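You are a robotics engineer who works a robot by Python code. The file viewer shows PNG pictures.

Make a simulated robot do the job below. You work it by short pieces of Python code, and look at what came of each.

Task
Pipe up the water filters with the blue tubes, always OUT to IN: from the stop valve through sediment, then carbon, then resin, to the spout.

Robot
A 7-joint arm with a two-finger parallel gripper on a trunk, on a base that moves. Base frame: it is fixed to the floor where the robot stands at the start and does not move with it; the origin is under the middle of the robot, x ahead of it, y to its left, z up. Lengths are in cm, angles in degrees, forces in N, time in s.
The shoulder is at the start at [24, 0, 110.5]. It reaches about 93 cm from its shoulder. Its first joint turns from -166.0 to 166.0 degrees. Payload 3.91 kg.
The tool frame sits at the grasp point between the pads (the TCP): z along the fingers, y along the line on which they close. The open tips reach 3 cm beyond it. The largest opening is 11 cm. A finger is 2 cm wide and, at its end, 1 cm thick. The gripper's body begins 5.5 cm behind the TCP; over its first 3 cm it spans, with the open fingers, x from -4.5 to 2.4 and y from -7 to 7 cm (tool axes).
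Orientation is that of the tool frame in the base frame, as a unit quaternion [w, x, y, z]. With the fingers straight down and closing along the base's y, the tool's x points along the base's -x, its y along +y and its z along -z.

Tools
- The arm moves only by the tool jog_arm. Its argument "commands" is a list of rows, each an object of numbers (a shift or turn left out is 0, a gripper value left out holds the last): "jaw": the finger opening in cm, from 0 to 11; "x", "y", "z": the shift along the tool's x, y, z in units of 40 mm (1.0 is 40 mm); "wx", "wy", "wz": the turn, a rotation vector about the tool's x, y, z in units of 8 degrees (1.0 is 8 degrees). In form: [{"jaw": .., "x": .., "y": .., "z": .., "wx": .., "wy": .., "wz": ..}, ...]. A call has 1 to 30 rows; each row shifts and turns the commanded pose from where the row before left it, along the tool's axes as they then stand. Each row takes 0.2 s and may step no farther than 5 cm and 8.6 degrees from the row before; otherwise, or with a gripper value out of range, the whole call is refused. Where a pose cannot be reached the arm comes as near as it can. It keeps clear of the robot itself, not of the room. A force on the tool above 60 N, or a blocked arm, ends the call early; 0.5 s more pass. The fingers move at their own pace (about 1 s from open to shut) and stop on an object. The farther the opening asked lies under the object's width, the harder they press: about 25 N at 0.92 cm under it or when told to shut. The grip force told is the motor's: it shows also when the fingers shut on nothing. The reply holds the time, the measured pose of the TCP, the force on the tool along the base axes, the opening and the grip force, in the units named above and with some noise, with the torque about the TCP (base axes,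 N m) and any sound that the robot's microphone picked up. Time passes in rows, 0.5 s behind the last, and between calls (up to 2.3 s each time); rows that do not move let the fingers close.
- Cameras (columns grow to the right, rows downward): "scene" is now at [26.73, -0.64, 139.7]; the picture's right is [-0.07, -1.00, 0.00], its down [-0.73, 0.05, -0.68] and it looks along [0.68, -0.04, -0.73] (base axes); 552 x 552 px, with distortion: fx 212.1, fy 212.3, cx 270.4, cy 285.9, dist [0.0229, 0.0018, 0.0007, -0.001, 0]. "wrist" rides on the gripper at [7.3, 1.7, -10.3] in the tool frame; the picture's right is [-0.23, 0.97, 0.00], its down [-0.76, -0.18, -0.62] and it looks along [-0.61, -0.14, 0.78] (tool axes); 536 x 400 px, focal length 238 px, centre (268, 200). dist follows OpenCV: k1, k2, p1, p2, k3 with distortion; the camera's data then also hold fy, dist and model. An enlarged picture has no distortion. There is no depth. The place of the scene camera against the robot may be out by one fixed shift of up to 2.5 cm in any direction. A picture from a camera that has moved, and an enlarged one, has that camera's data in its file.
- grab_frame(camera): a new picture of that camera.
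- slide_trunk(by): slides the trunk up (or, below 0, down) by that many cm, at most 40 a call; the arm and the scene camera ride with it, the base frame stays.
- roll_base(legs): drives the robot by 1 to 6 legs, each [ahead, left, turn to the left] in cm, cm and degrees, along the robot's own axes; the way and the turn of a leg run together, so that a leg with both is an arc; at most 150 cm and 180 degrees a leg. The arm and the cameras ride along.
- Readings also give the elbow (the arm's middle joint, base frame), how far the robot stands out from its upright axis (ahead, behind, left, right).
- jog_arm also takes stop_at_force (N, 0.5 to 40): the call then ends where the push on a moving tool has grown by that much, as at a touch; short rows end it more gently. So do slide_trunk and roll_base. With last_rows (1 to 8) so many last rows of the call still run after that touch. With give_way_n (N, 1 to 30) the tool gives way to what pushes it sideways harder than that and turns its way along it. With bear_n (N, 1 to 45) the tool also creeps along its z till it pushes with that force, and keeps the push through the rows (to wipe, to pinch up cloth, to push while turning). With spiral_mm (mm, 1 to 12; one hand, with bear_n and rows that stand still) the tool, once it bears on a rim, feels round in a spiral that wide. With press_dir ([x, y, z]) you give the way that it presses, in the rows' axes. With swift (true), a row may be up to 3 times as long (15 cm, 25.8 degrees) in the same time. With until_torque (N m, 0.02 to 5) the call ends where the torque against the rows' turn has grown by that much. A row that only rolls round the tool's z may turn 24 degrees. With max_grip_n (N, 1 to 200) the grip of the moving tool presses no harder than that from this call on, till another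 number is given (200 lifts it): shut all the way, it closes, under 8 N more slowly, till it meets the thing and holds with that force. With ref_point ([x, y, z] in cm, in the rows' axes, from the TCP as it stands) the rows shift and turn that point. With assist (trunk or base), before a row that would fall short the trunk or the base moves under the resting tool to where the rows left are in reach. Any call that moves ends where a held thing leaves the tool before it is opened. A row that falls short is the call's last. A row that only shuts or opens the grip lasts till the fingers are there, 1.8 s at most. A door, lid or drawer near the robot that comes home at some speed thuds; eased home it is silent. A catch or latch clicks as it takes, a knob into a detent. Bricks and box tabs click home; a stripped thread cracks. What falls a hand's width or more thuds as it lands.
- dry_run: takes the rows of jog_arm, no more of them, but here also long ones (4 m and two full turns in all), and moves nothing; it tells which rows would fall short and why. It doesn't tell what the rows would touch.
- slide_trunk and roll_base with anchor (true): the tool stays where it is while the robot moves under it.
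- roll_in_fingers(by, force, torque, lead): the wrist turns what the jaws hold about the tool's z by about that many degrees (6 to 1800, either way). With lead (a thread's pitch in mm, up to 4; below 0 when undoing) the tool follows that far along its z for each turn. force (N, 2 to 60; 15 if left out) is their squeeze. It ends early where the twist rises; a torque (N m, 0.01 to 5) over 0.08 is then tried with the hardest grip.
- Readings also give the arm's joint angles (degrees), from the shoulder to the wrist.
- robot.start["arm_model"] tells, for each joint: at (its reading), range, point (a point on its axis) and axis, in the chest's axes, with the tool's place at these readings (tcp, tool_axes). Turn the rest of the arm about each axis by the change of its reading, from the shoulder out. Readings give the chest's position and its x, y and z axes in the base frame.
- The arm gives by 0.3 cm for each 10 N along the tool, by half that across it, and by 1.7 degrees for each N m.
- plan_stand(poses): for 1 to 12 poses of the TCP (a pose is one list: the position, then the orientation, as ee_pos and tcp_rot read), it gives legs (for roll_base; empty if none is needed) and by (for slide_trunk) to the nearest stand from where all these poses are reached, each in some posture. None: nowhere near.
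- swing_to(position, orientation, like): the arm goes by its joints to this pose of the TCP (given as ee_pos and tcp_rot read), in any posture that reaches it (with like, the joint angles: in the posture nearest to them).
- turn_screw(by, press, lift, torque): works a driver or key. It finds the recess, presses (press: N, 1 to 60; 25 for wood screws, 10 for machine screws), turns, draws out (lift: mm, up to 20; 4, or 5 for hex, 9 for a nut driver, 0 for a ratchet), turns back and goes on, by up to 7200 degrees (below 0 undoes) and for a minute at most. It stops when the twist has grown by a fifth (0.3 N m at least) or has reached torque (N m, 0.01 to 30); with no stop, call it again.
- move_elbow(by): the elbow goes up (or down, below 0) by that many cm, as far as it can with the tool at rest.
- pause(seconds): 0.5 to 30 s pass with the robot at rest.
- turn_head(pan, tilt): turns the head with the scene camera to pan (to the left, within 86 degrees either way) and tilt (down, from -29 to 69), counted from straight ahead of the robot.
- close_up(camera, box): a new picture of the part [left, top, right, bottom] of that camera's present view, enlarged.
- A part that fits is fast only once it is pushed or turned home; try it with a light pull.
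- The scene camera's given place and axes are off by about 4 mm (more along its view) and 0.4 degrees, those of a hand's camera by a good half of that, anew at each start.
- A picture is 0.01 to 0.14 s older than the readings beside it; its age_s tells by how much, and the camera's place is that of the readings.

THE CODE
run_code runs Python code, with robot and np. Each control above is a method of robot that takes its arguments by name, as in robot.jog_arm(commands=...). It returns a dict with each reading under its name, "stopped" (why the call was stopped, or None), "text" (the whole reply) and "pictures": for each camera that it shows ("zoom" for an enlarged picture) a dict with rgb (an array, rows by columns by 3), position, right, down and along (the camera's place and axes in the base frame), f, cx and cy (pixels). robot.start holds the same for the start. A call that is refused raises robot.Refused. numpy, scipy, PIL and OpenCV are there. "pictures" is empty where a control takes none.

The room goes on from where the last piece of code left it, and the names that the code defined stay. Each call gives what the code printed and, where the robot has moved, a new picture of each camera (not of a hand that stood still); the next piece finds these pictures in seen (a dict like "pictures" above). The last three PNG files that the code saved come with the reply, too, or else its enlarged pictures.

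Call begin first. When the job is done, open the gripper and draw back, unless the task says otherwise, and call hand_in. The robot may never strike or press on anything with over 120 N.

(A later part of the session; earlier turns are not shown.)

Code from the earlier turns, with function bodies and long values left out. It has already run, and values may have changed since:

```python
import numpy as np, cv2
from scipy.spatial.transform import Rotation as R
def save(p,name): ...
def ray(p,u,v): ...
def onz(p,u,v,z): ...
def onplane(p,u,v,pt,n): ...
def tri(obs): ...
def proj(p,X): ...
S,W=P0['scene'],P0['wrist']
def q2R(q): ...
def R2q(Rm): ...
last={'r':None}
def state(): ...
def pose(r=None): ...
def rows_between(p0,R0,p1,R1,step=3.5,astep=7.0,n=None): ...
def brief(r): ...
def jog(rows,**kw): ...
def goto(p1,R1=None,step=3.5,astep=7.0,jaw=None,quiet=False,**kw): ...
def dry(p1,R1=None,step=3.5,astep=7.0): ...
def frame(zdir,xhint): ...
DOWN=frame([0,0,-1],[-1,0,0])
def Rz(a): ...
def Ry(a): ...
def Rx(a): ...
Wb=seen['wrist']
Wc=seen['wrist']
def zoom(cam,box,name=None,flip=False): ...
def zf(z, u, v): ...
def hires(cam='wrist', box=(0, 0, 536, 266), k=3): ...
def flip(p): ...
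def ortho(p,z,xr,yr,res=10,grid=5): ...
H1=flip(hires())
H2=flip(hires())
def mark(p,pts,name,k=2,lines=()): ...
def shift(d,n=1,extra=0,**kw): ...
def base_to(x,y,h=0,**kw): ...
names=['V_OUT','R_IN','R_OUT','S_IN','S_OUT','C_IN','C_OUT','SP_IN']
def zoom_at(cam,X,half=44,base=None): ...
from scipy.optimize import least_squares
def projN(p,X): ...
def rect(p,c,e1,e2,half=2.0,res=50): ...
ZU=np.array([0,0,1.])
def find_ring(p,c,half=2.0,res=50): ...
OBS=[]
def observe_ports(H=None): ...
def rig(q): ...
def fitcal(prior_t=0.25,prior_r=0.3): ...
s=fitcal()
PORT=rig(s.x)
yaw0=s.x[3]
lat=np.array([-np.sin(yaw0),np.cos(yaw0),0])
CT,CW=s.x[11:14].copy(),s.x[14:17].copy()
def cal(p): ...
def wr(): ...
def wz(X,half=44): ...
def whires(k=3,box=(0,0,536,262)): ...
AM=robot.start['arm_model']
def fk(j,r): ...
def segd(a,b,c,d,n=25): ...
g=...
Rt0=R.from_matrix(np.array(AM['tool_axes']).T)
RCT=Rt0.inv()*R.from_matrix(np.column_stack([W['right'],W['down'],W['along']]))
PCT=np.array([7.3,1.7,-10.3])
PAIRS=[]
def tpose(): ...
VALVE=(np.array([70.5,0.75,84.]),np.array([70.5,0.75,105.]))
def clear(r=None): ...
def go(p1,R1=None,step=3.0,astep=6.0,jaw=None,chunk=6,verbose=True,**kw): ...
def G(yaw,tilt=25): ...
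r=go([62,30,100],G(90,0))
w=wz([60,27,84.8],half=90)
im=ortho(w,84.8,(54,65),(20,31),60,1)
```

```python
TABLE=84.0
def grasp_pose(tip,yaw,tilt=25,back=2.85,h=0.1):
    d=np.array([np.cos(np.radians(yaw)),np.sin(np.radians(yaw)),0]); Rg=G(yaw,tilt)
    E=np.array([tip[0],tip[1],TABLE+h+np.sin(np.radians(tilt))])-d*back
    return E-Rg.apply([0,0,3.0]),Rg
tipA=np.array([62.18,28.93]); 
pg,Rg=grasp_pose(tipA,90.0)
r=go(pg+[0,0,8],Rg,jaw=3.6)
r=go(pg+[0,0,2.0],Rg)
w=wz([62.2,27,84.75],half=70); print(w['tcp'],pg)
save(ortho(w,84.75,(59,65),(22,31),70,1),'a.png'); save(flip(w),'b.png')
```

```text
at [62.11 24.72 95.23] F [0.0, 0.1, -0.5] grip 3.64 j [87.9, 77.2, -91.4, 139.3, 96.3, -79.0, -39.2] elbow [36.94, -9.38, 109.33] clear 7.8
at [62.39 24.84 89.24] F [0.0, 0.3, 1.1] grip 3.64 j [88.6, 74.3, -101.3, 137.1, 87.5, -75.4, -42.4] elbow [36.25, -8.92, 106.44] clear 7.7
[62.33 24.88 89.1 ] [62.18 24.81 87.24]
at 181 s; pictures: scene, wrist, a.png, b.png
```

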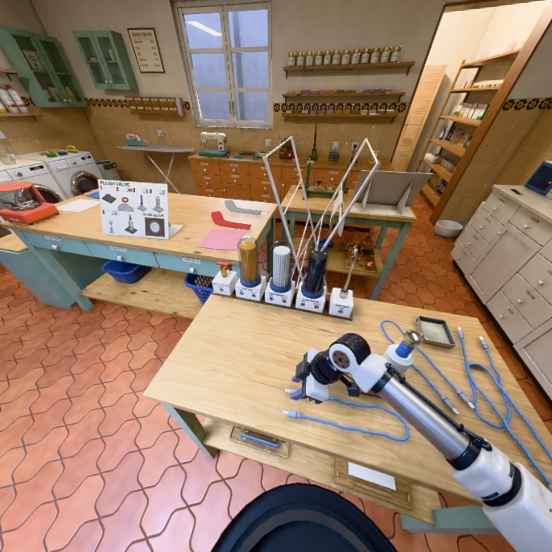

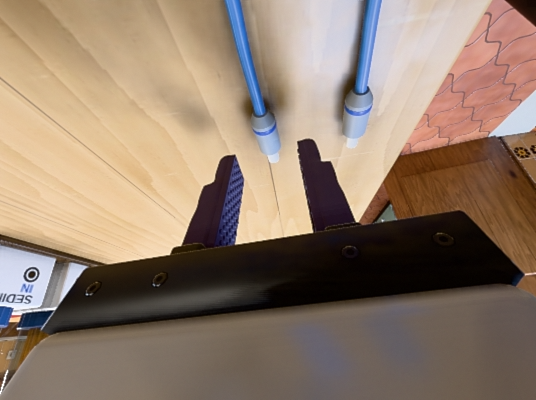

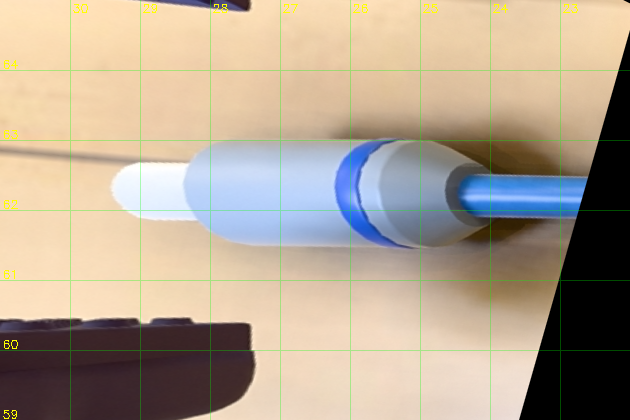

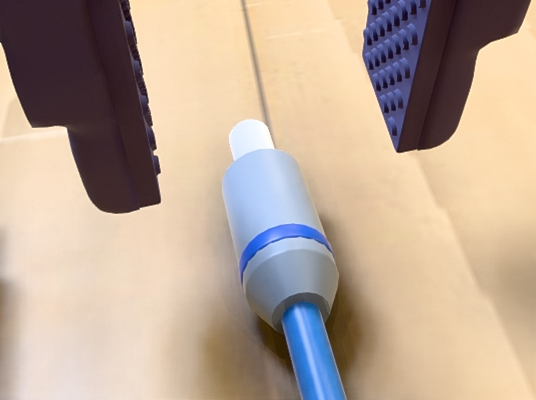

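```python
wf=flip(w)
for sy in (1,-1):
    print(sy,[proj(wf,w['tcp']+w['Rt'].apply([xx,sy*1.82,3.0])) for xx in (1,0.8,-1)])
for uv in [(160,203),(397,152)]:
    X=onplane(wf,*uv,w['tcp']+w['Rt'].apply([0,0,3.0]),w['Rt'].apply([0,0,1])); print(w['Rt'].inv().apply(X-w['tcp']))
for uv in [(397,152),(362,57)]:
    X=onplane(wf,*uv,w['tcp']+w['Rt'].apply([0,0,3.0]),w['Rt'].apply([0,0,1])); print(w['Rt'].inv().apply(X-w['tcp']))
pg,Rg=grasp_pose([62.25,28.9],89.6)
r=go(pg+[0,0,0.8],Rg,step=0.5)
p,Rr=tpose()
r=shift([0,0,-1.4],14,0,stop_at_force=3); brief(r); print(tpose()[0],pg)
print(np.mean(PAIRS,0),np.std(PAIRS,0))
```

```text
1 [array([170.24, 233.7 ]), array([168.19, 221.62]), array([151.28, 121.69])]
-1 [array([397.29, 184.63]), array([393.42, 173.4 ]), array([361.27,  80.19])]
[0.47 1.9  3.  ]
[ 0.45 -1.99  3.  ]
[ 0.45 -1.99  3.  ]
[-1.46 -1.97  3.  ]
at [62.32 24.65 88.05] F [-0.4, -0.2, -0.7] grip 3.64 j [89.9, 73.4, -103.1, 136.8, 85.9, -74.3, -43.4] elbow [35.55, -8.67, 105.85] clear 7.6
pos [62.2  24.68 87.25] F [-0.4, 0.3, -0.9] T [-0.02, 0.01, 0.04] grip 3.64 0.1 stop stopped in row 13: the force on the tool changed by as much as was asked; the commanded pose now lies on the row's line, as far along as the tool got
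  joints [90.1, 72.8, -104.6, 136.4, 84.6, -73.8, -43.8] elbow [35.33, -8.74, 105.51]
  >> joints allow a turn about the tool's z of: [220.0, -130.0]
  >> stops so far: 1
  >> stopped in row 13: the force on the tool changed by as much as was asked; the commanded pose now lies on the row's line, as far along as the tool got
[62.14 24.7  87.29] [62.22 24.78 87.24]
[ 0.01  0.02  0.03 -0.05 -0.01 -0.  ] [0.11 0.07 0.1  0.1  0.08 0.04]
at 185 s; pictures: scene, wrist
```

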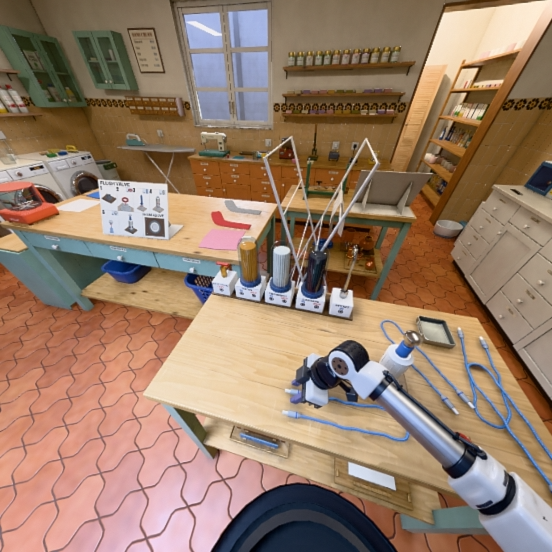

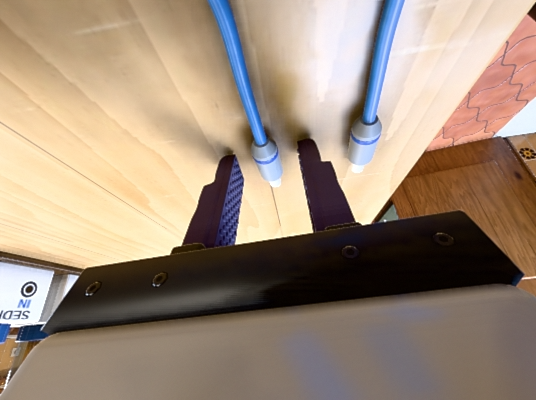

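```python
FING=[(wf,uv,sx,sy) for uv,sx,sy in [((160,203),1,1),((397,152),1,-1),((362,57),-1,-1)]]
p,Rr=tpose(); r=go(p+[0,0,12],Rr,verbose=False)
def observe2(ns):
    b=robot.grab_frame(camera='wrist')['pictures']['wrist']; view=max(x['view'] for x in OBS)+1; cnt=0
    Rt=cal(b)['Rt']
    for n in ns:
        u,v=proj(b,PORT[n])
        if not(15<u<521 and 15<v<235): continue
        z=zoom_at('wrist',PORT[n],60,b); f=find_ring(z,PORT[n])
        if f is None: continue
        o=np.asarray(z['position']); d=f[0]-o; d/=np.linalg.norm(d)
        OBS.append(dict(n=n,o=o,d=d,R=Rt,view=view)); cnt+=1
    return cnt
for p_,R_ in [([74,34,102],G(55,25)),([84,40,98],G(45,25)),([85,44,95],G(0,15)),([84,42,94],G(0,42)),([84,42,98],G(-50,25)),([78,48,100],G(-70,30)),([72,40,100],G(-5,40)),([86,36,94],G(-5,25))]:
    r=go(p_,R_,jaw=11); print(observe2(names))
save(np.zeros((4,4,3)),'x.png')
```

```text
at [ 74.24  33.96 102.13] F [-0.2, 0.7, -0.2] grip 11.0 j [61.8, 87.4, -82.4, 128.7, 87.7, -73.4, 12.5] elbow [52.48, -4.55, 115.83] clear 9.3
5
at [83.75 40.32 98.22] F [-0.6, -0.2, 0.4] grip 11.0 j [44.9, 87.5, -87.5, 111.3, 79.2, -70.2, 22.8] elbow [60.05, 2.66, 114.65] clear 4.2
5
at [85.38 43.83 94.93] F [0.7, -0.5, 0.2] grip 11.0 j [29.6, 88.5, -90.8, 101.1, 74.0, -84.5, 72.7] elbow [65.1, 10.72, 115.28] clear 5.1
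5
at [84.1  41.84 94.12] F [-0.6, 0.9, -0.2] grip 11.0 j [36.5, 89.7, -100.2, 120.0, 42.0, -79.7, 91.2] elbow [63.19, 6.85, 114.96] clear 3.6
6
at [83.83 41.93 97.95] F [0.5, -1.4, 0.3] grip 11.0 j [23.3, 94.1, -93.5, 100.2, 72.9, -100.9, 125.2] elbow [66.76, 14.22, 118.63] clear 9.8
7
at [ 78.12  47.88 100.2 ] F [-0.1, 0.1, -0.3] grip 11.0 j [9.7, 106.0, -102.2, 96.3, 91.5, -103.5, 153.4] elbow [66.85, 23.05, 125.32] clear 20.3
6
at [ 72.24  39.89 100.12] F [0.6, 0.1, 0.4] grip 11.0 j [39.3, 107.0, -96.9, 140.3, 57.2, -85.3, 111.7] elbow [61.26, 6.19, 126.02] clear 13.7
6
at [85.99 35.67 93.86] F [0.1, -0.4, -0.7] grip 11.0 j [40.1, 99.0, -102.1, 110.5, 69.0, -70.3, 81.5] elbow [61.69, 5.26, 121.43] clear 8.7
4
at 202 s; pictures: scene, wrist
```

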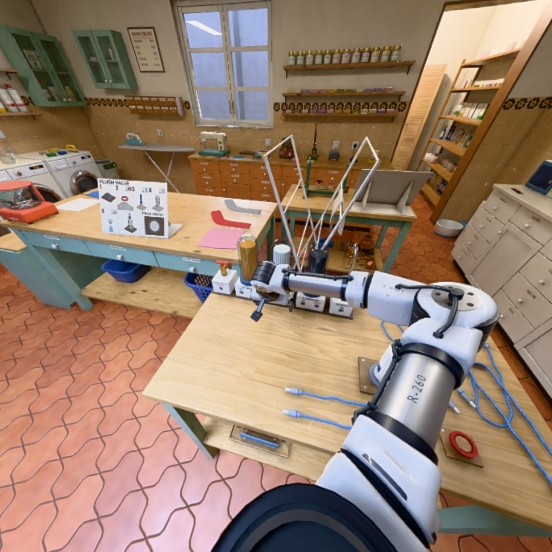

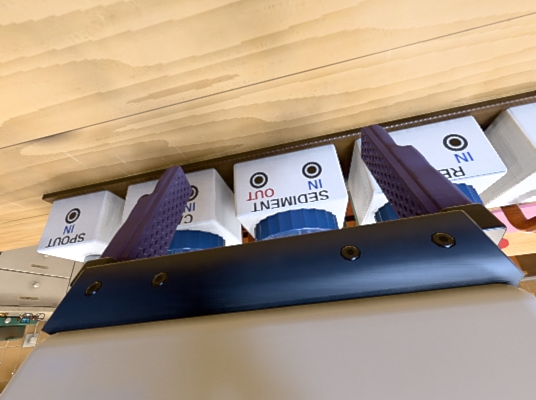

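```python
def fitcal2(prior_t=0.25,prior_r=0.3,sv=0.05,sa=0.08):
    nv=max(x['view'] for x in OBS)+1
    def res(q):
        P=rig(q); t=q[11:14]; w=q[14:17]; V=q[17:].reshape(nv,6); out=[]
        for ob in OBS:
            o=ob['o']+ob['R'].apply(t)+V[ob['view'],:3]; d=R.from_rotvec(np.radians(ob['R'].apply(w)+V[ob['view'],3:])).apply(ob['d']); e=P[ob['n']]-o
            out+=list((e-d*(e@d))/0.015)
        return np.r_[out,t/prior_t,w/prior_r,(V[:,:3]/sv).ravel(),(V[:,3:]/sa).ravel()]
    q0=np.r_[PORT['V_OUT'],yaw0,[(PORT[n]-PORT['V_OUT'])@lat for n in names[1:]],np.zeros(6+6*nv)]
    s=least_squares(res,q0); cov=np.linalg.inv(s.jac.T@s.jac)
    print('rms',np.sqrt(np.mean(s.fun[:3*len(OBS)]**2))*0.015,'origin',s.x[:3],'yaw',np.degrees(s.x[3]),'offs',s.x[4:11]); print('t',s.x[11:14],'w',s.x[14:17]); print('sd',np.sqrt(np.diag(cov))[:17]); print(s.x[17:].reshape(nv,6))
    return s
s2=fitcal2()
```

```text
rms 0.0035795547429871444 origin [96.85 59.29 87.8 ] yaw -4.907252289574372 offs [ -8.91 -14.12 -21.43 -26.65 -33.96 -39.17 -48.08]
t [-0.23 -0.03 -0.02] w [ 0.24 -0.09 -0.06]
sd [0.05 0.05 0.1  0.   0.02 0.03 0.04 0.05 0.06 0.07 0.08 0.06 0.04 0.1
 0.05 0.05 0.09]
[[ 0.06  0.03  0.01 -0.01 -0.07 -0.03]
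 [-0.01  0.    0.02 -0.04 -0.02  0.01]
 [-0.05  0.    0.02 -0.04  0.03 -0.07]
 [-0.02 -0.01  0.   -0.02  0.01 -0.02]
 [-0.12 -0.03  0.05  0.05  0.06 -0.06]
 [ 0.03 -0.03 -0.01  0.01 -0.04 -0.1 ]
 [ 0.02  0.09 -0.03  0.04  0.02  0.05]
 [ 0.07 -0.01 -0.08 -0.05  0.02 -0.12]
 [ 0.02 -0.    0.05 -0.24 -0.03  0.27]
 [ 0.03 -0.02 -0.03  0.19 -0.   -0.05]
 [ 0.05  0.03  0.07  0.03 -0.09 -0.02]
 [ 0.04 -0.04 -0.03  0.02 -0.01  0.17]
 [-0.06 -0.06  0.03 -0.11  0.    0.03]
 [-0.05  0.06 -0.07  0.06  0.09 -0.02]]
at 202 s; pictures: none, as the robot has not moved
```

```python
PORT=rig(s2.x); yaw0=s2.x[3]; YAW=np.degrees(yaw0); nrm=np.array([np.cos(yaw0),np.sin(yaw0),0]); lat=np.array([-np.sin(yaw0),np.cos(yaw0),0])
CT,CW=np.array([-0.2,-0.02,-0.02]),s2.x[14:17].copy()
r=go([76,36,104],G(0,20),jaw=3.6)
base_to(6,38)
r=state()
r=go([66,36,102],G(45,15))
r=go([62,30,98],G(90,5))
w=wz([60,27,84.8],half=90)
im=ortho(w,84.8,(54,65),(20,31),60,1); save(im,'a.png')
```

```text
at [ 75.65  36.27 104.15] F [0.6, -0.1, 0.3] grip 3.58 j [48.8, 107.7, -86.9, 126.6, 85.9, -78.0, 81.0] elbow [57.38, 2.01, 127.3] clear 15.7
base [5.88, 37.65, 0.1] None
at [ 66.06  35.98 101.94] F [0.1, -0.5, 0.2] grip 3.58 j [79.4, 96.8, -83.2, 136.2, 96.4, -75.0, 12.6] elbow [40.19, 3.66, 121.38] clear 21.5
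at [62.16 30.03 98.13] F [-0.2, -0.3, -0.2] grip 3.58 j [84.8, 94.8, -87.8, 135.4, 98.3, -84.5, -39.4] elbow [36.68, 2.72, 119.51] clear 16.2
at 211 s; pictures: scene, wrist, a.png
```

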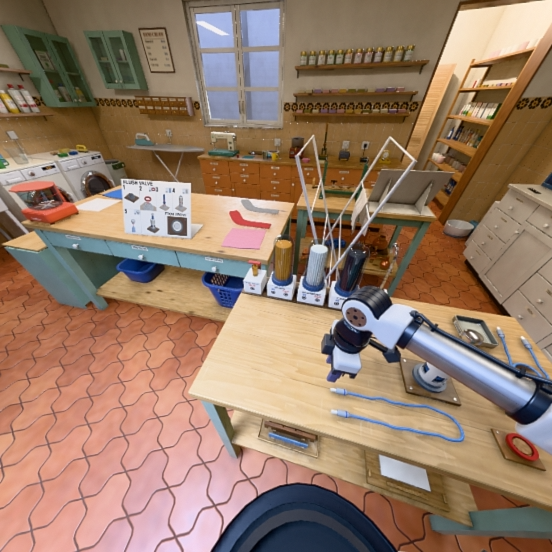

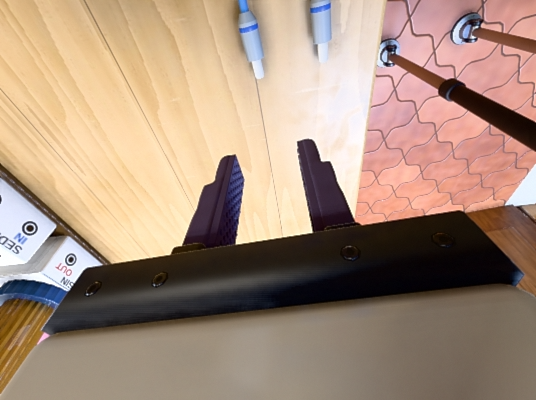

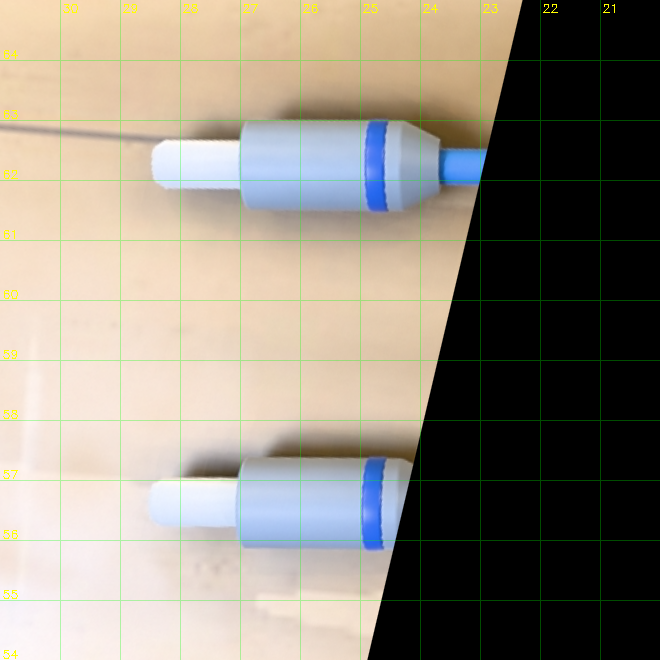

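```python
def fine(p1,R1,n=2,tol=0.05):
    for i in range(n):
        p0,R0=tpose()
        if np.linalg.norm(p0-p1)<tol and np.degrees((R0.inv()*R1).magnitude())<0.3: break
        r=jog(rows_between(p0,R0,p1,R1,1.0,2.0)+[dict(),dict()])
    return tpose()
def descend_grasp(tip,yaw,tilt=25,jaw=3.4,back=2.85,high=6):
    pg,Rg=grasp_pose(tip,yaw,tilt,back)
    r=go(pg+[0,0,high],Rg,jaw=jaw)
    r=go(pg+[0,0,1.8],Rg,step=1.5,verbose=False); fine(pg+[0,0,1.8],Rg,1)
    r=shift([0,0,-1.1],3,0,stop_at_force=4)
    if r['stopped']: print('early touch',tpose()[0],pg); return pg,Rg
    p,_=tpose(); d=pg-p; d[2]-=0.6
    r=shift(d,13,0,stop_at_force=3); p,Rr=tpose(); print('touch' if r['stopped'] else 'NO touch',p,'planned',pg)
    return pg,Rg
pg,Rg=descend_grasp([62.25,28.47],90)
r=shift([0,0,0.04],1,2); print(tpose()[0],r['mean force'])
w0=wz([62.2,27,84.75],half=60); save(flip(w0),'a.png')
r=jog([dict(jaw=1.9)]); r=jog([dict(jaw=0),dict(),dict(),dict()]); brief(r)
w1=wz([62.2,27,84.75],half=60); save(flip(w1),'b.png')
z=zoom_at('scene',[61,26,85],46); save(z,'c.png')
```

```text
at [62.17 24.36 93.12] F [-0.5, -0.3, -0.7] grip 3.4 j [98.3, 82.2, -93.0, 125.3, 104.1, -80.2, -64.5] elbow [28.16, 2.44, 110.72] clear 7.5
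touch [62.21 24.22 87.2 ] planned [62.25 24.35 87.24]
[62.22 24.22 87.2 ] [0.02, 0.25, -0.4]
pos [62.09 24.22 87.07] F [-0.2, -0.2, -0.5] T [0.0, 0.0, 0.02] grip 1.33 24.9 stop None
  joints [98.3, 78.0, -100.7, 122.7, 97.1, -77.0, -66.7] elbow [28.39, 2.83, 107.97]
  >> mean force: [-0.09, 0.18, 0.12]
  >> joints allow a turn about the tool's z of: [250.0, -100.0]
  >> stops so far: 1
at 221 s; pictures: scene, wrist, a.png, b.png, c.png
```

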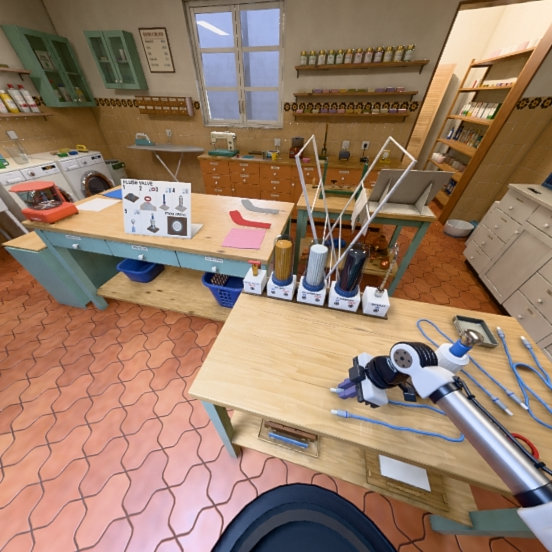

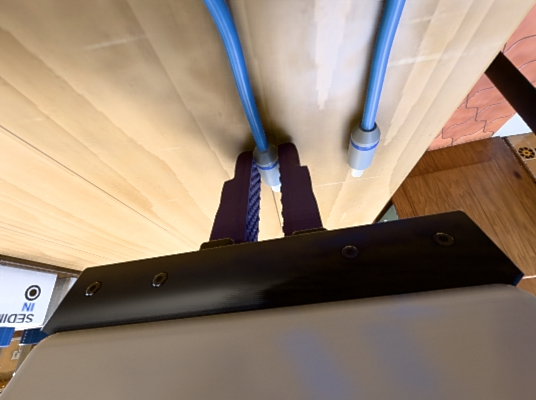

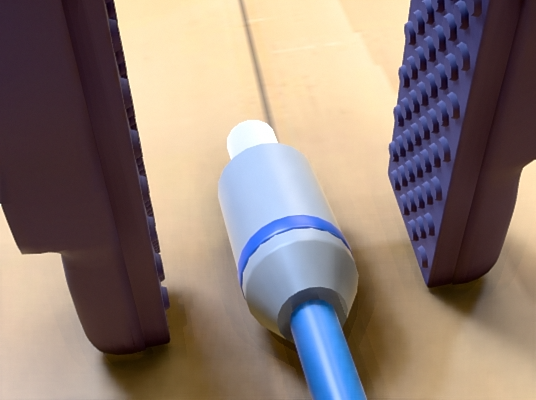

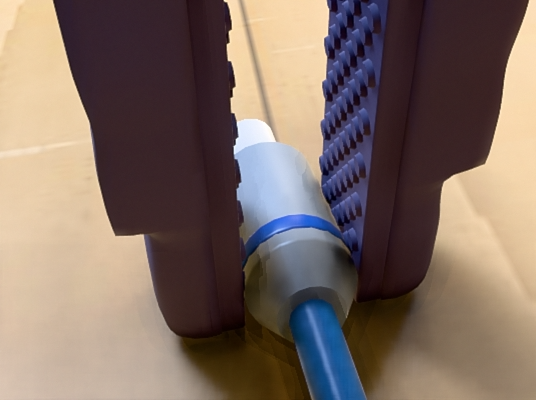

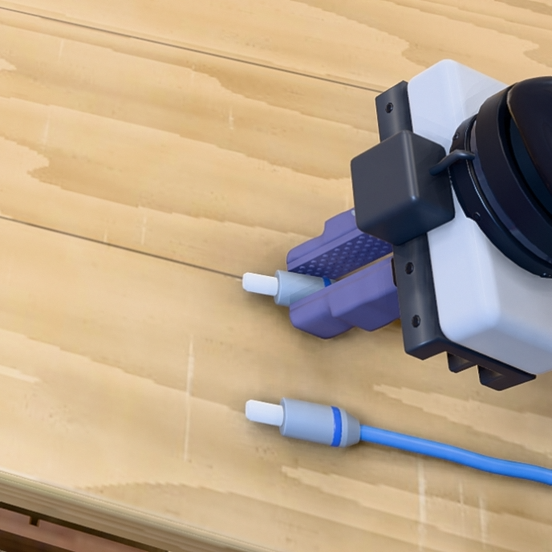

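```python
PROF=[(0,0.30),(0.15,0.4),(1.5,0.75),(3.55,0.76),(3.9,0.76),(4.12,0.75),(4.78,0.45)]
def circ(c,ax,rad,n=48):
    a=np.cross(ax,[0,0,1.]); a/=np.linalg.norm(a); b=np.cross(a,ax); t=np.linspace(0,2*np.pi,n)[:,None]
    return c+rad*(np.cos(t)*a+np.sin(t)*b)
def overlay(p,tip,ax,name=None,k=2,extra=()):
    im=cv2.resize(np.asarray(p['rgb']).astype(np.uint8),None,fx=k,fy=k,interpolation=cv2.INTER_CUBIC)
    cs=[(circ(tip-ax*s_,ax,rad),(255,0,0)) for s_,rad in PROF]+[(c,(0,255,0)) for c in extra]
    for C,col in cs:
        u,v=projN(p,C); ps=np.stack([u,v],1); ps=((ps+0.5)*k-0.5)*16
        cv2.polylines(im,[np.round(ps).astype(np.int32)],False,col,1,cv2.LINE_AA,4)
    if name: save(im,name)
    return im
tipW=np.array([62.22,28.47,84.8]); axW=np.array([0,1.,0])
TIP_T=w1['Rt'].inv().apply(tipW-w1['tcp']); AX_T=w1['Rt'].inv().apply(axW); print(TIP_T,AX_T)
a=overlay(flip(w1),tipW,axW)
p,Rr=tpose(); r=go(p+[0,0,5],Rr,step=1.5)
def inhand(half=44):
    b=wr(); tip=b['tcp']+b['Rt'].apply(TIP_T); ax=b['Rt'].apply(AX_T)
    z=cal(zoom_at('wrist',tip-ax*2,half,b)); return z,tip,ax
z,tip,ax=inhand(60); b=overlay(flip(z),tip,ax)
save(np.hstack([a[150:750,300:850],b[100:700,250:800]]),'a.png')
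```

```text
[-2.83  0.03  3.98] [-0.91  0.01  0.42]
at [62.25 24.25 92.26] F [-0.3, -0.2, 0.8] grip 1.33 j [98.2, 80.7, -94.1, 124.7, 102.4, -80.6, -64.3] elbow [28.47, 2.23, 110.28] clear 7.4
at 222 s; pictures: scene, wrist, a.png
```

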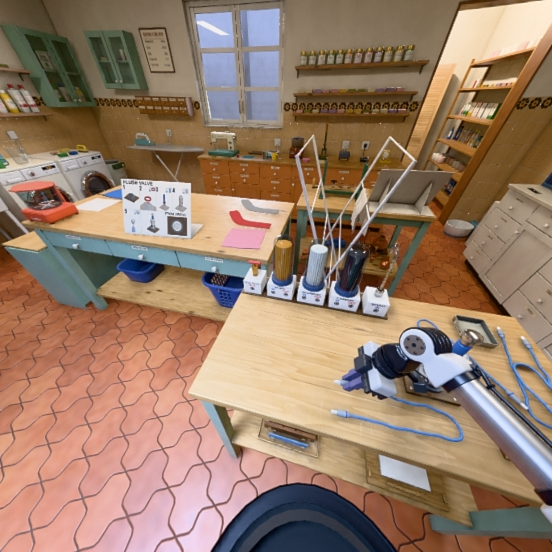

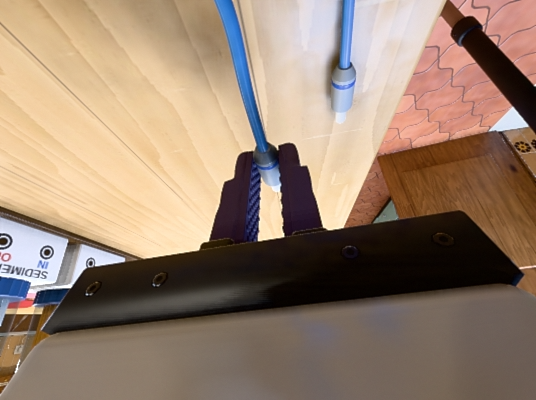

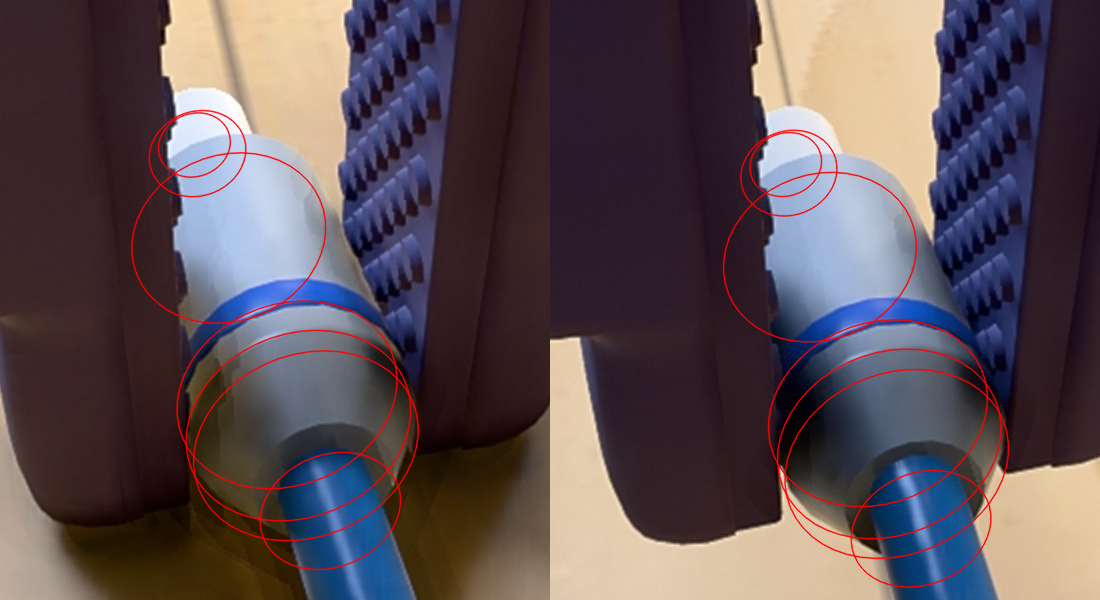

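```python
TABLE=84.06; ZAX=84.98
tipW=np.array([62.24,28.42,85.0]); TIP_T=w1['Rt'].inv().apply(tipW-w1['tcp']); AX_T=w1['Rt'].inv().apply(axW); AX_T[1]=0; AX_T/=np.linalg.norm(AX_T); print(TIP_T)
def tip_pose(tip,yaw,pitch=0):
    tilt=np.degrees(np.arctan2(AX_T[2],-AX_T[0]))+pitch
    Rg=G(yaw,tilt); return np.asarray(tip,float)-Rg.apply(TIP_T),Rg
r=go(*tip_pose([66,45,91],70),step=2,astep=4)
r=go(*tip_pose([80,56,91],25),step=2,astep=4)
r=go(*tip_pose(PORT['V_OUT']-nrm*4,YAW),step=2,astep=4)
z,tip,ax=inhand(60); overlay(flip(z),tip,ax,'a.png',extra=[circ(PORT['V_OUT'],nrm,0.93)])
```

```text
[-2.87  0.01  3.77]
at [64.58 40.95 93.34] F [-0.1, 0.0, -0.2] grip 1.33 j [79.6, 80.3, -95.0, 138.0, 84.9, -69.1, -12.6] elbow [39.89, 3.99, 109.78] clear 17.8
at [76.16 54.16 93.13] F [-0.6, -0.1, 0.4] grip 1.33 j [44.4, 78.9, -91.4, 122.8, 59.6, -79.7, 54.5] elbow [57.47, 16.0, 109.27] clear 10.2
at [88.8  59.85 89.97] F [-0.4, 0.3, 0.3] grip 1.34 j [21.6, 76.9, -88.5, 90.5, 52.8, -84.8, 74.3] elbow [63.68, 28.37, 108.23] clear 18.5
at 232 s; pictures: scene, wrist, a.png
```

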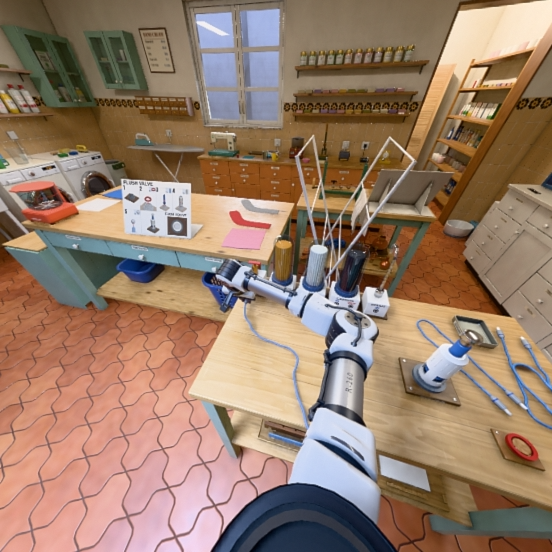

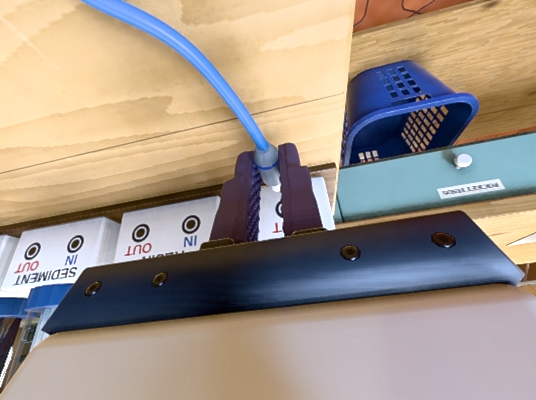

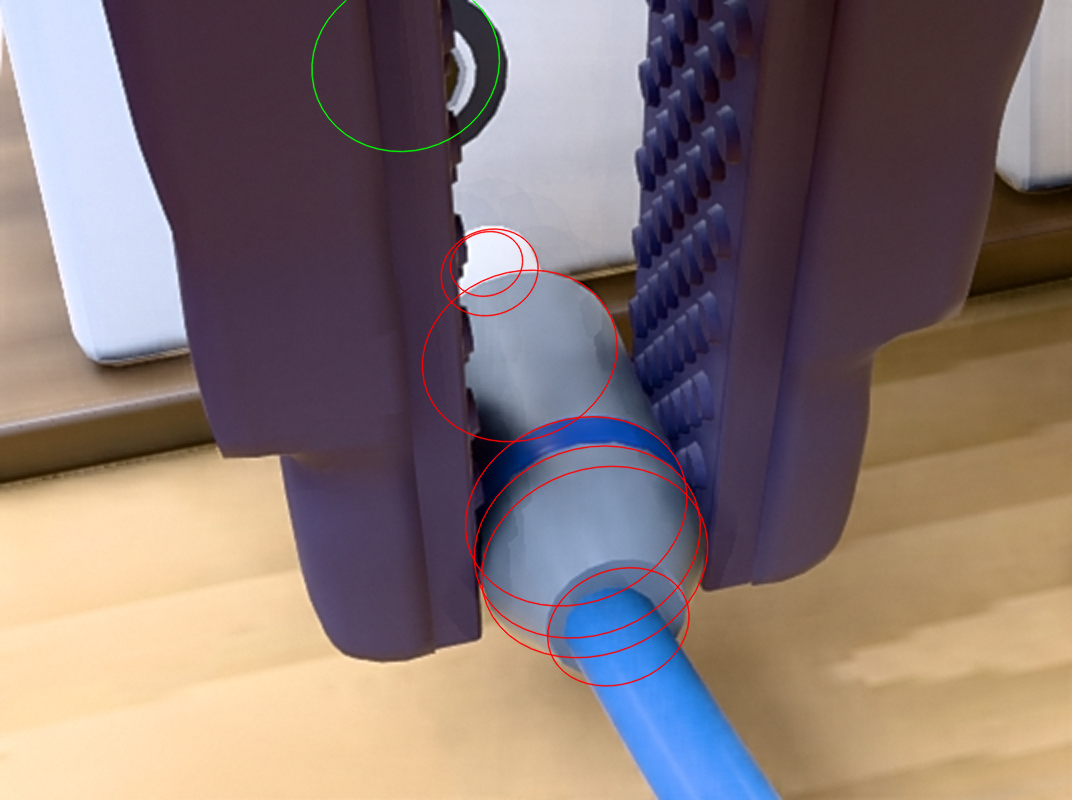

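```python
PORT0={k:v.copy() for k,v in PORT.items()}; USED=set()
def relocate(ns=None,verbose=True):
    global PORT
    b=wr(); obs=[]
    for n in (ns or names):
        if n in USED: continue
        u,v=proj(b,PORT[n])
        if not(12<u<524 and 12<v<262): continue
        z=cal(zoom_at('wrist',PORT[n],50,b)); f=find_ring(z,PORT[n])
        if f is None: continue
        o=z['position']; d=f[0]-o; d/=np.linalg.norm(d); obs.append((n,o,d))
    if not obs: print('no rings'); return
    cur=PORT['S_IN']-PORT0['S_IN']
    def res(q):
        out=[]
        for n,o,d in obs:
            e=PORT0[n]+q-o; out+=list((e-d*(e@d))/0.03)
        return np.r_[out,(q-cur)/0.15]
    s_=least_squares(res,cur)
    PORT={k:v+s_.x for k,v in PORT0.items()}
    if verbose: print('rings',[o[0] for o in obs],'shift',s_.x,'res',np.abs(s_.fun[:-3]).max()*0.03)
r=robot.move_elbow(by=10); last['r']=r; print(r['elbow'],r['joint angles'],r['stopped'])
fine(*tip_pose(PORT['V_OUT']-nrm*4,YAW))
relocate()
p,Rr=fine(*tip_pose(PORT['V_OUT']-nrm*0.6,YAW),n=3)
relocate()
def tiperr(n):
    p,Rr=tpose(); e=p+Rr.apply(TIP_T)-PORT[n]; a=Rr.apply(AX_T); return np.array([e@nrm,e@lat,e[2]]),np.degrees([a@lat,a[2]])
print(tiperr('V_OUT'))
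z,tip,ax=inhand(44); overlay(flip(z),tip,ax,'a.png',extra=[circ(PORT['V_OUT'],nrm,0.93),circ(PORT['V_OUT'],nrm,0.45)])
```

```text
[65.05, 29.62, 118.41] [19.2, 94.8, -106.7, 90.4, 68.9, -68.8, 83.4] None
rings ['R_IN', 'R_OUT', 'S_IN', 'S_OUT'] shift [ 0.01  0.05 -0.  ] res 0.009505380782911743
rings ['R_IN', 'R_OUT', 'S_IN'] shift [-0.09 -0.03 -0.01] res 0.0015865460483759364
(array([-0.35,  0.06,  0.11]), array([-0.1 ,  0.14]))
at 239 s; pictures: scene, wrist, a.png
```

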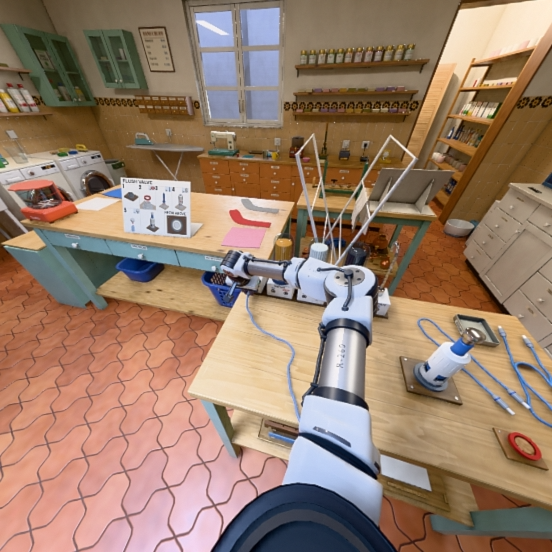

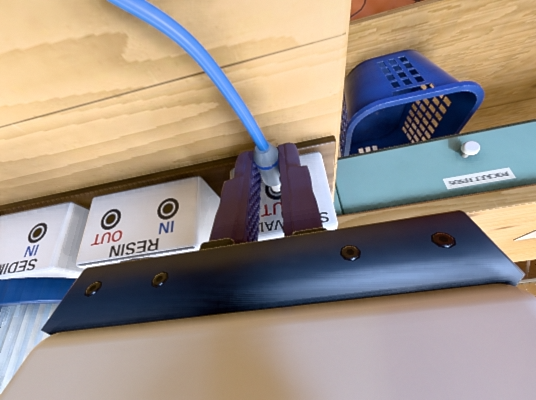

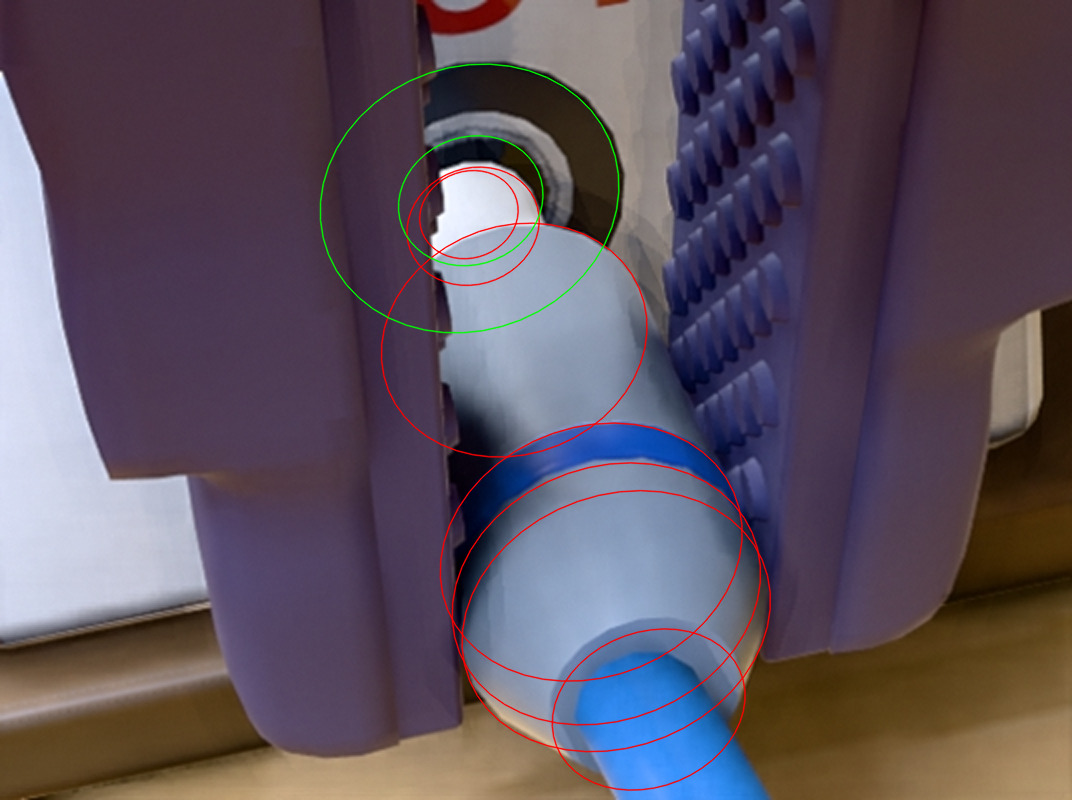

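```python
def sounds(r):
    known=('clock','ee_pos','tcp_rot','ft_force','wrist_torque','grip_width','grip_force','joint angles','elbow','trunk travel','robot x','stands out','chest','head pan','mean force','joints allow','stops so far')
    return [l for l in r['text'].split('\n') if not l.startswith(known)]
def push_steps(n,nsteps,step=0.2,fmax=22,servo=True):
    for i in range(nsteps):
        e,a=tiperr(n); d=nrm*step
        if servo and e[0]<0.1: d=d-0.7*(lat*e[1]+ZU*e[2])
        r=shift(d,1,3); F=np.array(r['mean force']); e,a=tiperr(n)
        print(i,'e',e,'F',np.array([F@nrm,F@lat,F[2]]),'g',r['grip_width'],sounds(r))
        if -F@nrm>fmax or r['stopped']: break
    return r
r=push_steps('V_OUT',8,0.15,fmax=8)
z,tip,ax=inhand(44); overlay(flip(z),tip,ax,'a.png',k=1,extra=[circ(PORT['V_OUT'],nrm,0.93)])
```

```text
0 e [-0.41  0.12  0.06] F [0.2  0.13 0.07] g 1.33 []
1 e [-0.15 -0.09  0.04] F [-0.07 -0.33 -0.1 ] g 1.33 []
2 e [-0.08  0.06  0.03] F [-0.03 -0.14 -0.05] g 1.33 []
3 e [0.17 0.01 0.03] F [-1.05 -0.16 -0.59] g 1.33 []
4 e [ 0.19 -0.05 -0.  ] F [-1.46  0.25 -1.67] g 1.33 []
5 e [ 0.48  0.06 -0.02] F [-2.59  1.41 -2.88] g 1.33 []
6 e [ 0.52  0.04 -0.01] F [-3.3   0.74 -2.29] g 1.33 []
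7 e [ 0.62  0.02 -0.02] F [-4.3   1.   -1.77] g 1.33 []
at 246 s; pictures: scene, wrist, a.png
```

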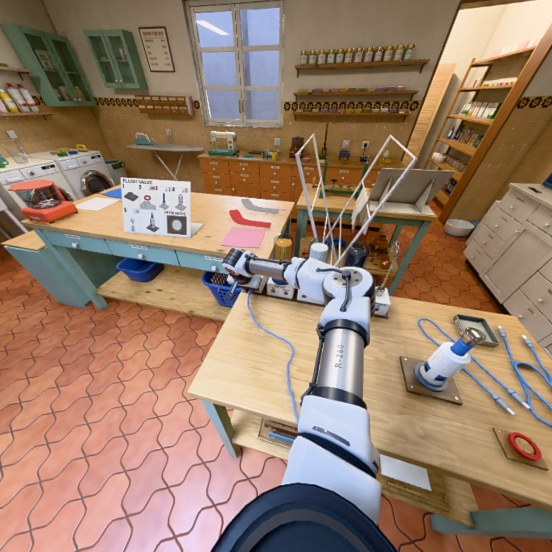

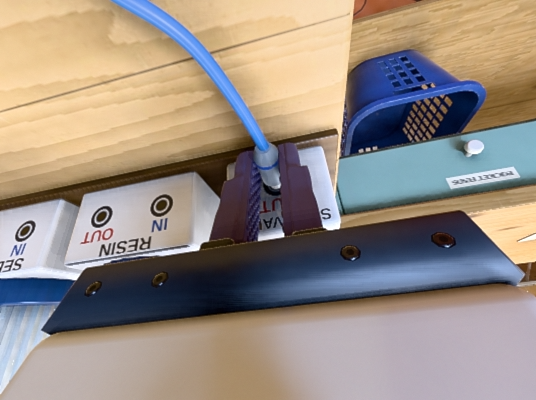

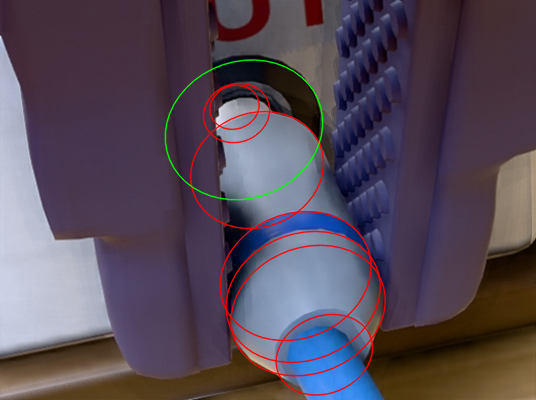

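```python
r=push_steps('V_OUT',12,0.15,fmax=20)
z,tip,ax=inhand(44); overlay(flip(z),tip,ax,'a.png',k=1,extra=[circ(PORT['V_OUT'],nrm,0.93)])
```

```text
0 e [ 0.78 -0.02 -0.  ] F [-2.93  0.52 -1.76] g 1.33 []
1 e [ 0.78 -0.05 -0.03] F [-5.13  0.38 -1.68] g 1.33 []
2 e [ 1.11  0.1  -0.02] F [-6.7   0.29 -1.76] g 1.33 []
3 e [1.08 0.11 0.04] F [-8.32 -0.5  -1.77] g 1.33 []
4 e [ 1.08 -0.01 -0.06] F [-10.02   0.32  -1.92] g 1.33 []
5 e [ 1.15  0.04 -0.  ] F [-12.03  -0.2   -1.3 ] g 1.33 []
6 e [ 1.42  0.13 -0.03] F [-8.95 -0.21 -1.89] g 1.33 ['heard: snap']
7 e [ 1.61  0.05 -0.08] F [-10.31  -0.01  -3.45] g 1.33 []
8 e [ 1.42  0.1  -0.1 ] F [-15.85  -2.12  -3.33] g 1.33 []
9 e [ 1.42  0.11 -0.09] F [-18.33  -2.84  -3.06] g 1.33 []
10 e [ 1.51  0.04 -0.07] F [-23.45  -5.2   -1.41] g 1.33 []
at 256 s; pictures: scene, wrist, a.png
```

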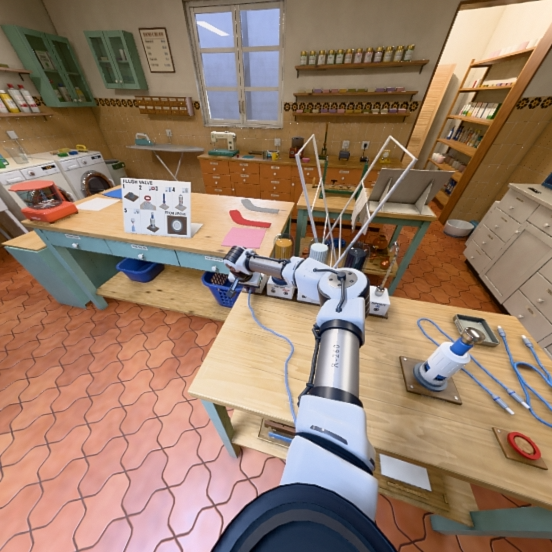

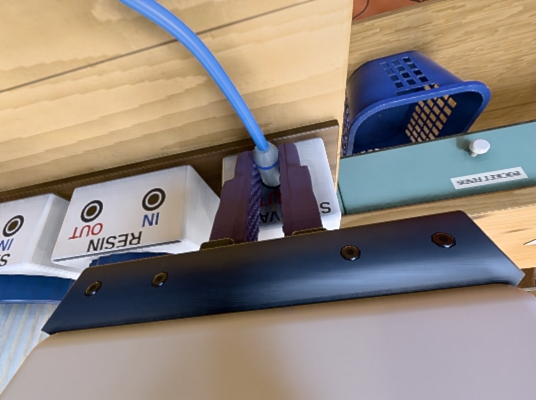

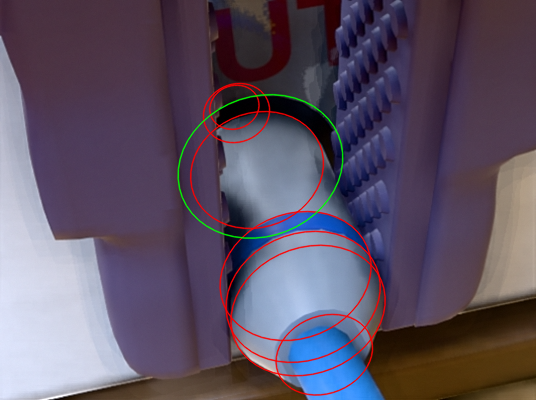

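```python
def pull_test(n,fpull=4.0):
    for i in range(14):
        r=shift(-nrm*(0.15 if i<4 else 0.1),1,3); F=np.array(r['mean force']); e,a=tiperr(n)
        print(' pull',i,'depth',round(e[0],2),'F',np.array([F@nrm,F@lat,F[2]]),sounds(r))
        if F@nrm>fpull or e[0]<0.9: break
    ok=F@nrm>fpull and e[0]>1.15
    r=shift(nrm*min(0.3,max(0.05,(F@nrm+2)*0.022)),1,3); print(' rest',r['mean force'],'ok',ok); return ok
def release(jaw=2.9):
    r=jog([dict(jaw=jaw),dict(),dict()]); print('open',r['grip_width'],r['mean force'])
    p,Rr=tpose(); r=jog(rows_between(p,Rr,p+Rr.apply([0,0,-4.5])-nrm*0.5,Rr,1.0),stop_at_force=5); print(r['stopped'])
ok=pull_test('V_OUT')
if ok:
    USED.add('V_OUT'); release()
    p,Rr=tpose(); r=go(p+[-6,0,8],Rr)
    z=wz(PORT['V_OUT'],50); save(flip(z),'a.png')
```

```text
pull 0 depth 1.51 F [-21.22  -4.59  -1.68] []
 pull 1 depth 1.48 F [-16.33  -2.68  -1.78] []
 pull 2 depth 1.49 F [-13.54  -1.23  -1.99] []
 pull 3 depth 1.66 F [-8.54 -0.07 -1.96] []
 pull 4 depth 1.5 F [-5.69  0.48 -2.19] []
 pull 5 depth 1.5 F [-3.33  1.59 -3.69] []
 pull 6 depth 1.5 F [-3.11  2.19 -3.75] []
 pull 7 depth 1.61 F [ 2.11  3.02 -4.08] []
 pull 8 depth 1.49 F [ 4.38  3.02 -2.31] []
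 rest [2.29, 1.02, -2.07] ok True
open 2.85 [1.14, 0.36, -0.93]
None
at [ 85.74  59.84 102.23] F [0.8, -0.6, -1.0] grip 2.85 j [23.3, 106.5, -97.5, 98.0, 80.0, -76.4, 82.4] elbow [62.97, 27.78, 125.56] clear 24.5
at 270 s; pictures: scene, wrist, a.png
```

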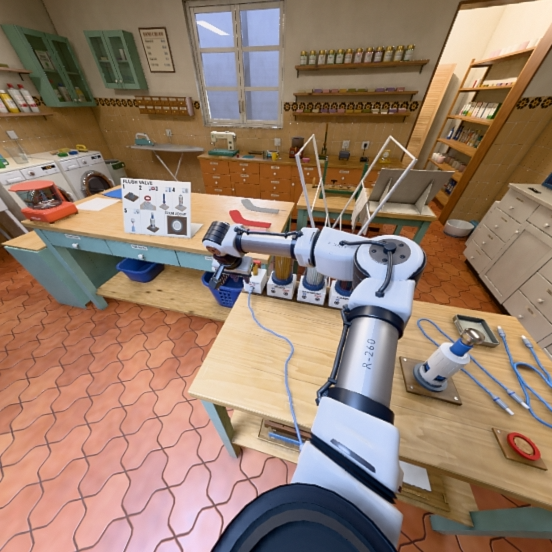

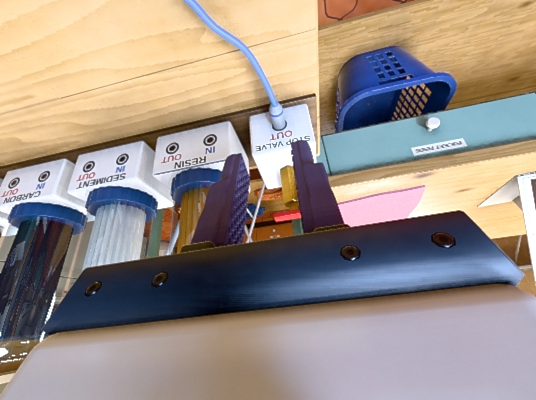

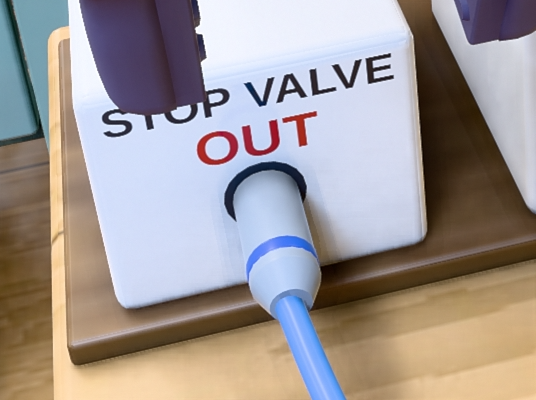

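```python
r=go([70,30,112],G(20,5),jaw=11)
r=go([64,12,118],G(60,0))
r=robot.turn_head(pan=0,tilt=50)
sc=robot.grab_frame(camera='scene')['pictures']['scene']
z=zoom('scene',[130,180,400,450],'a.png')
```

```text
at [ 70.21  29.92 112.04] F [-0.2, 0.0, -0.4] grip 11.02 j [76.2, 105.5, -73.5, 119.1, 109.6, -91.4, 26.7] elbow [41.47, 5.29, 127.07] clear 19.6
at [ 63.91  12.09 118.02] F [0.0, 1.0, 0.1] grip 11.02 j [94.6, 106.5, -67.8, 107.8, 112.9, -105.3, -40.6] elbow [30.36, 3.61, 127.96] clear 14.6
at 277 s; pictures: scene, wrist, a.png
```

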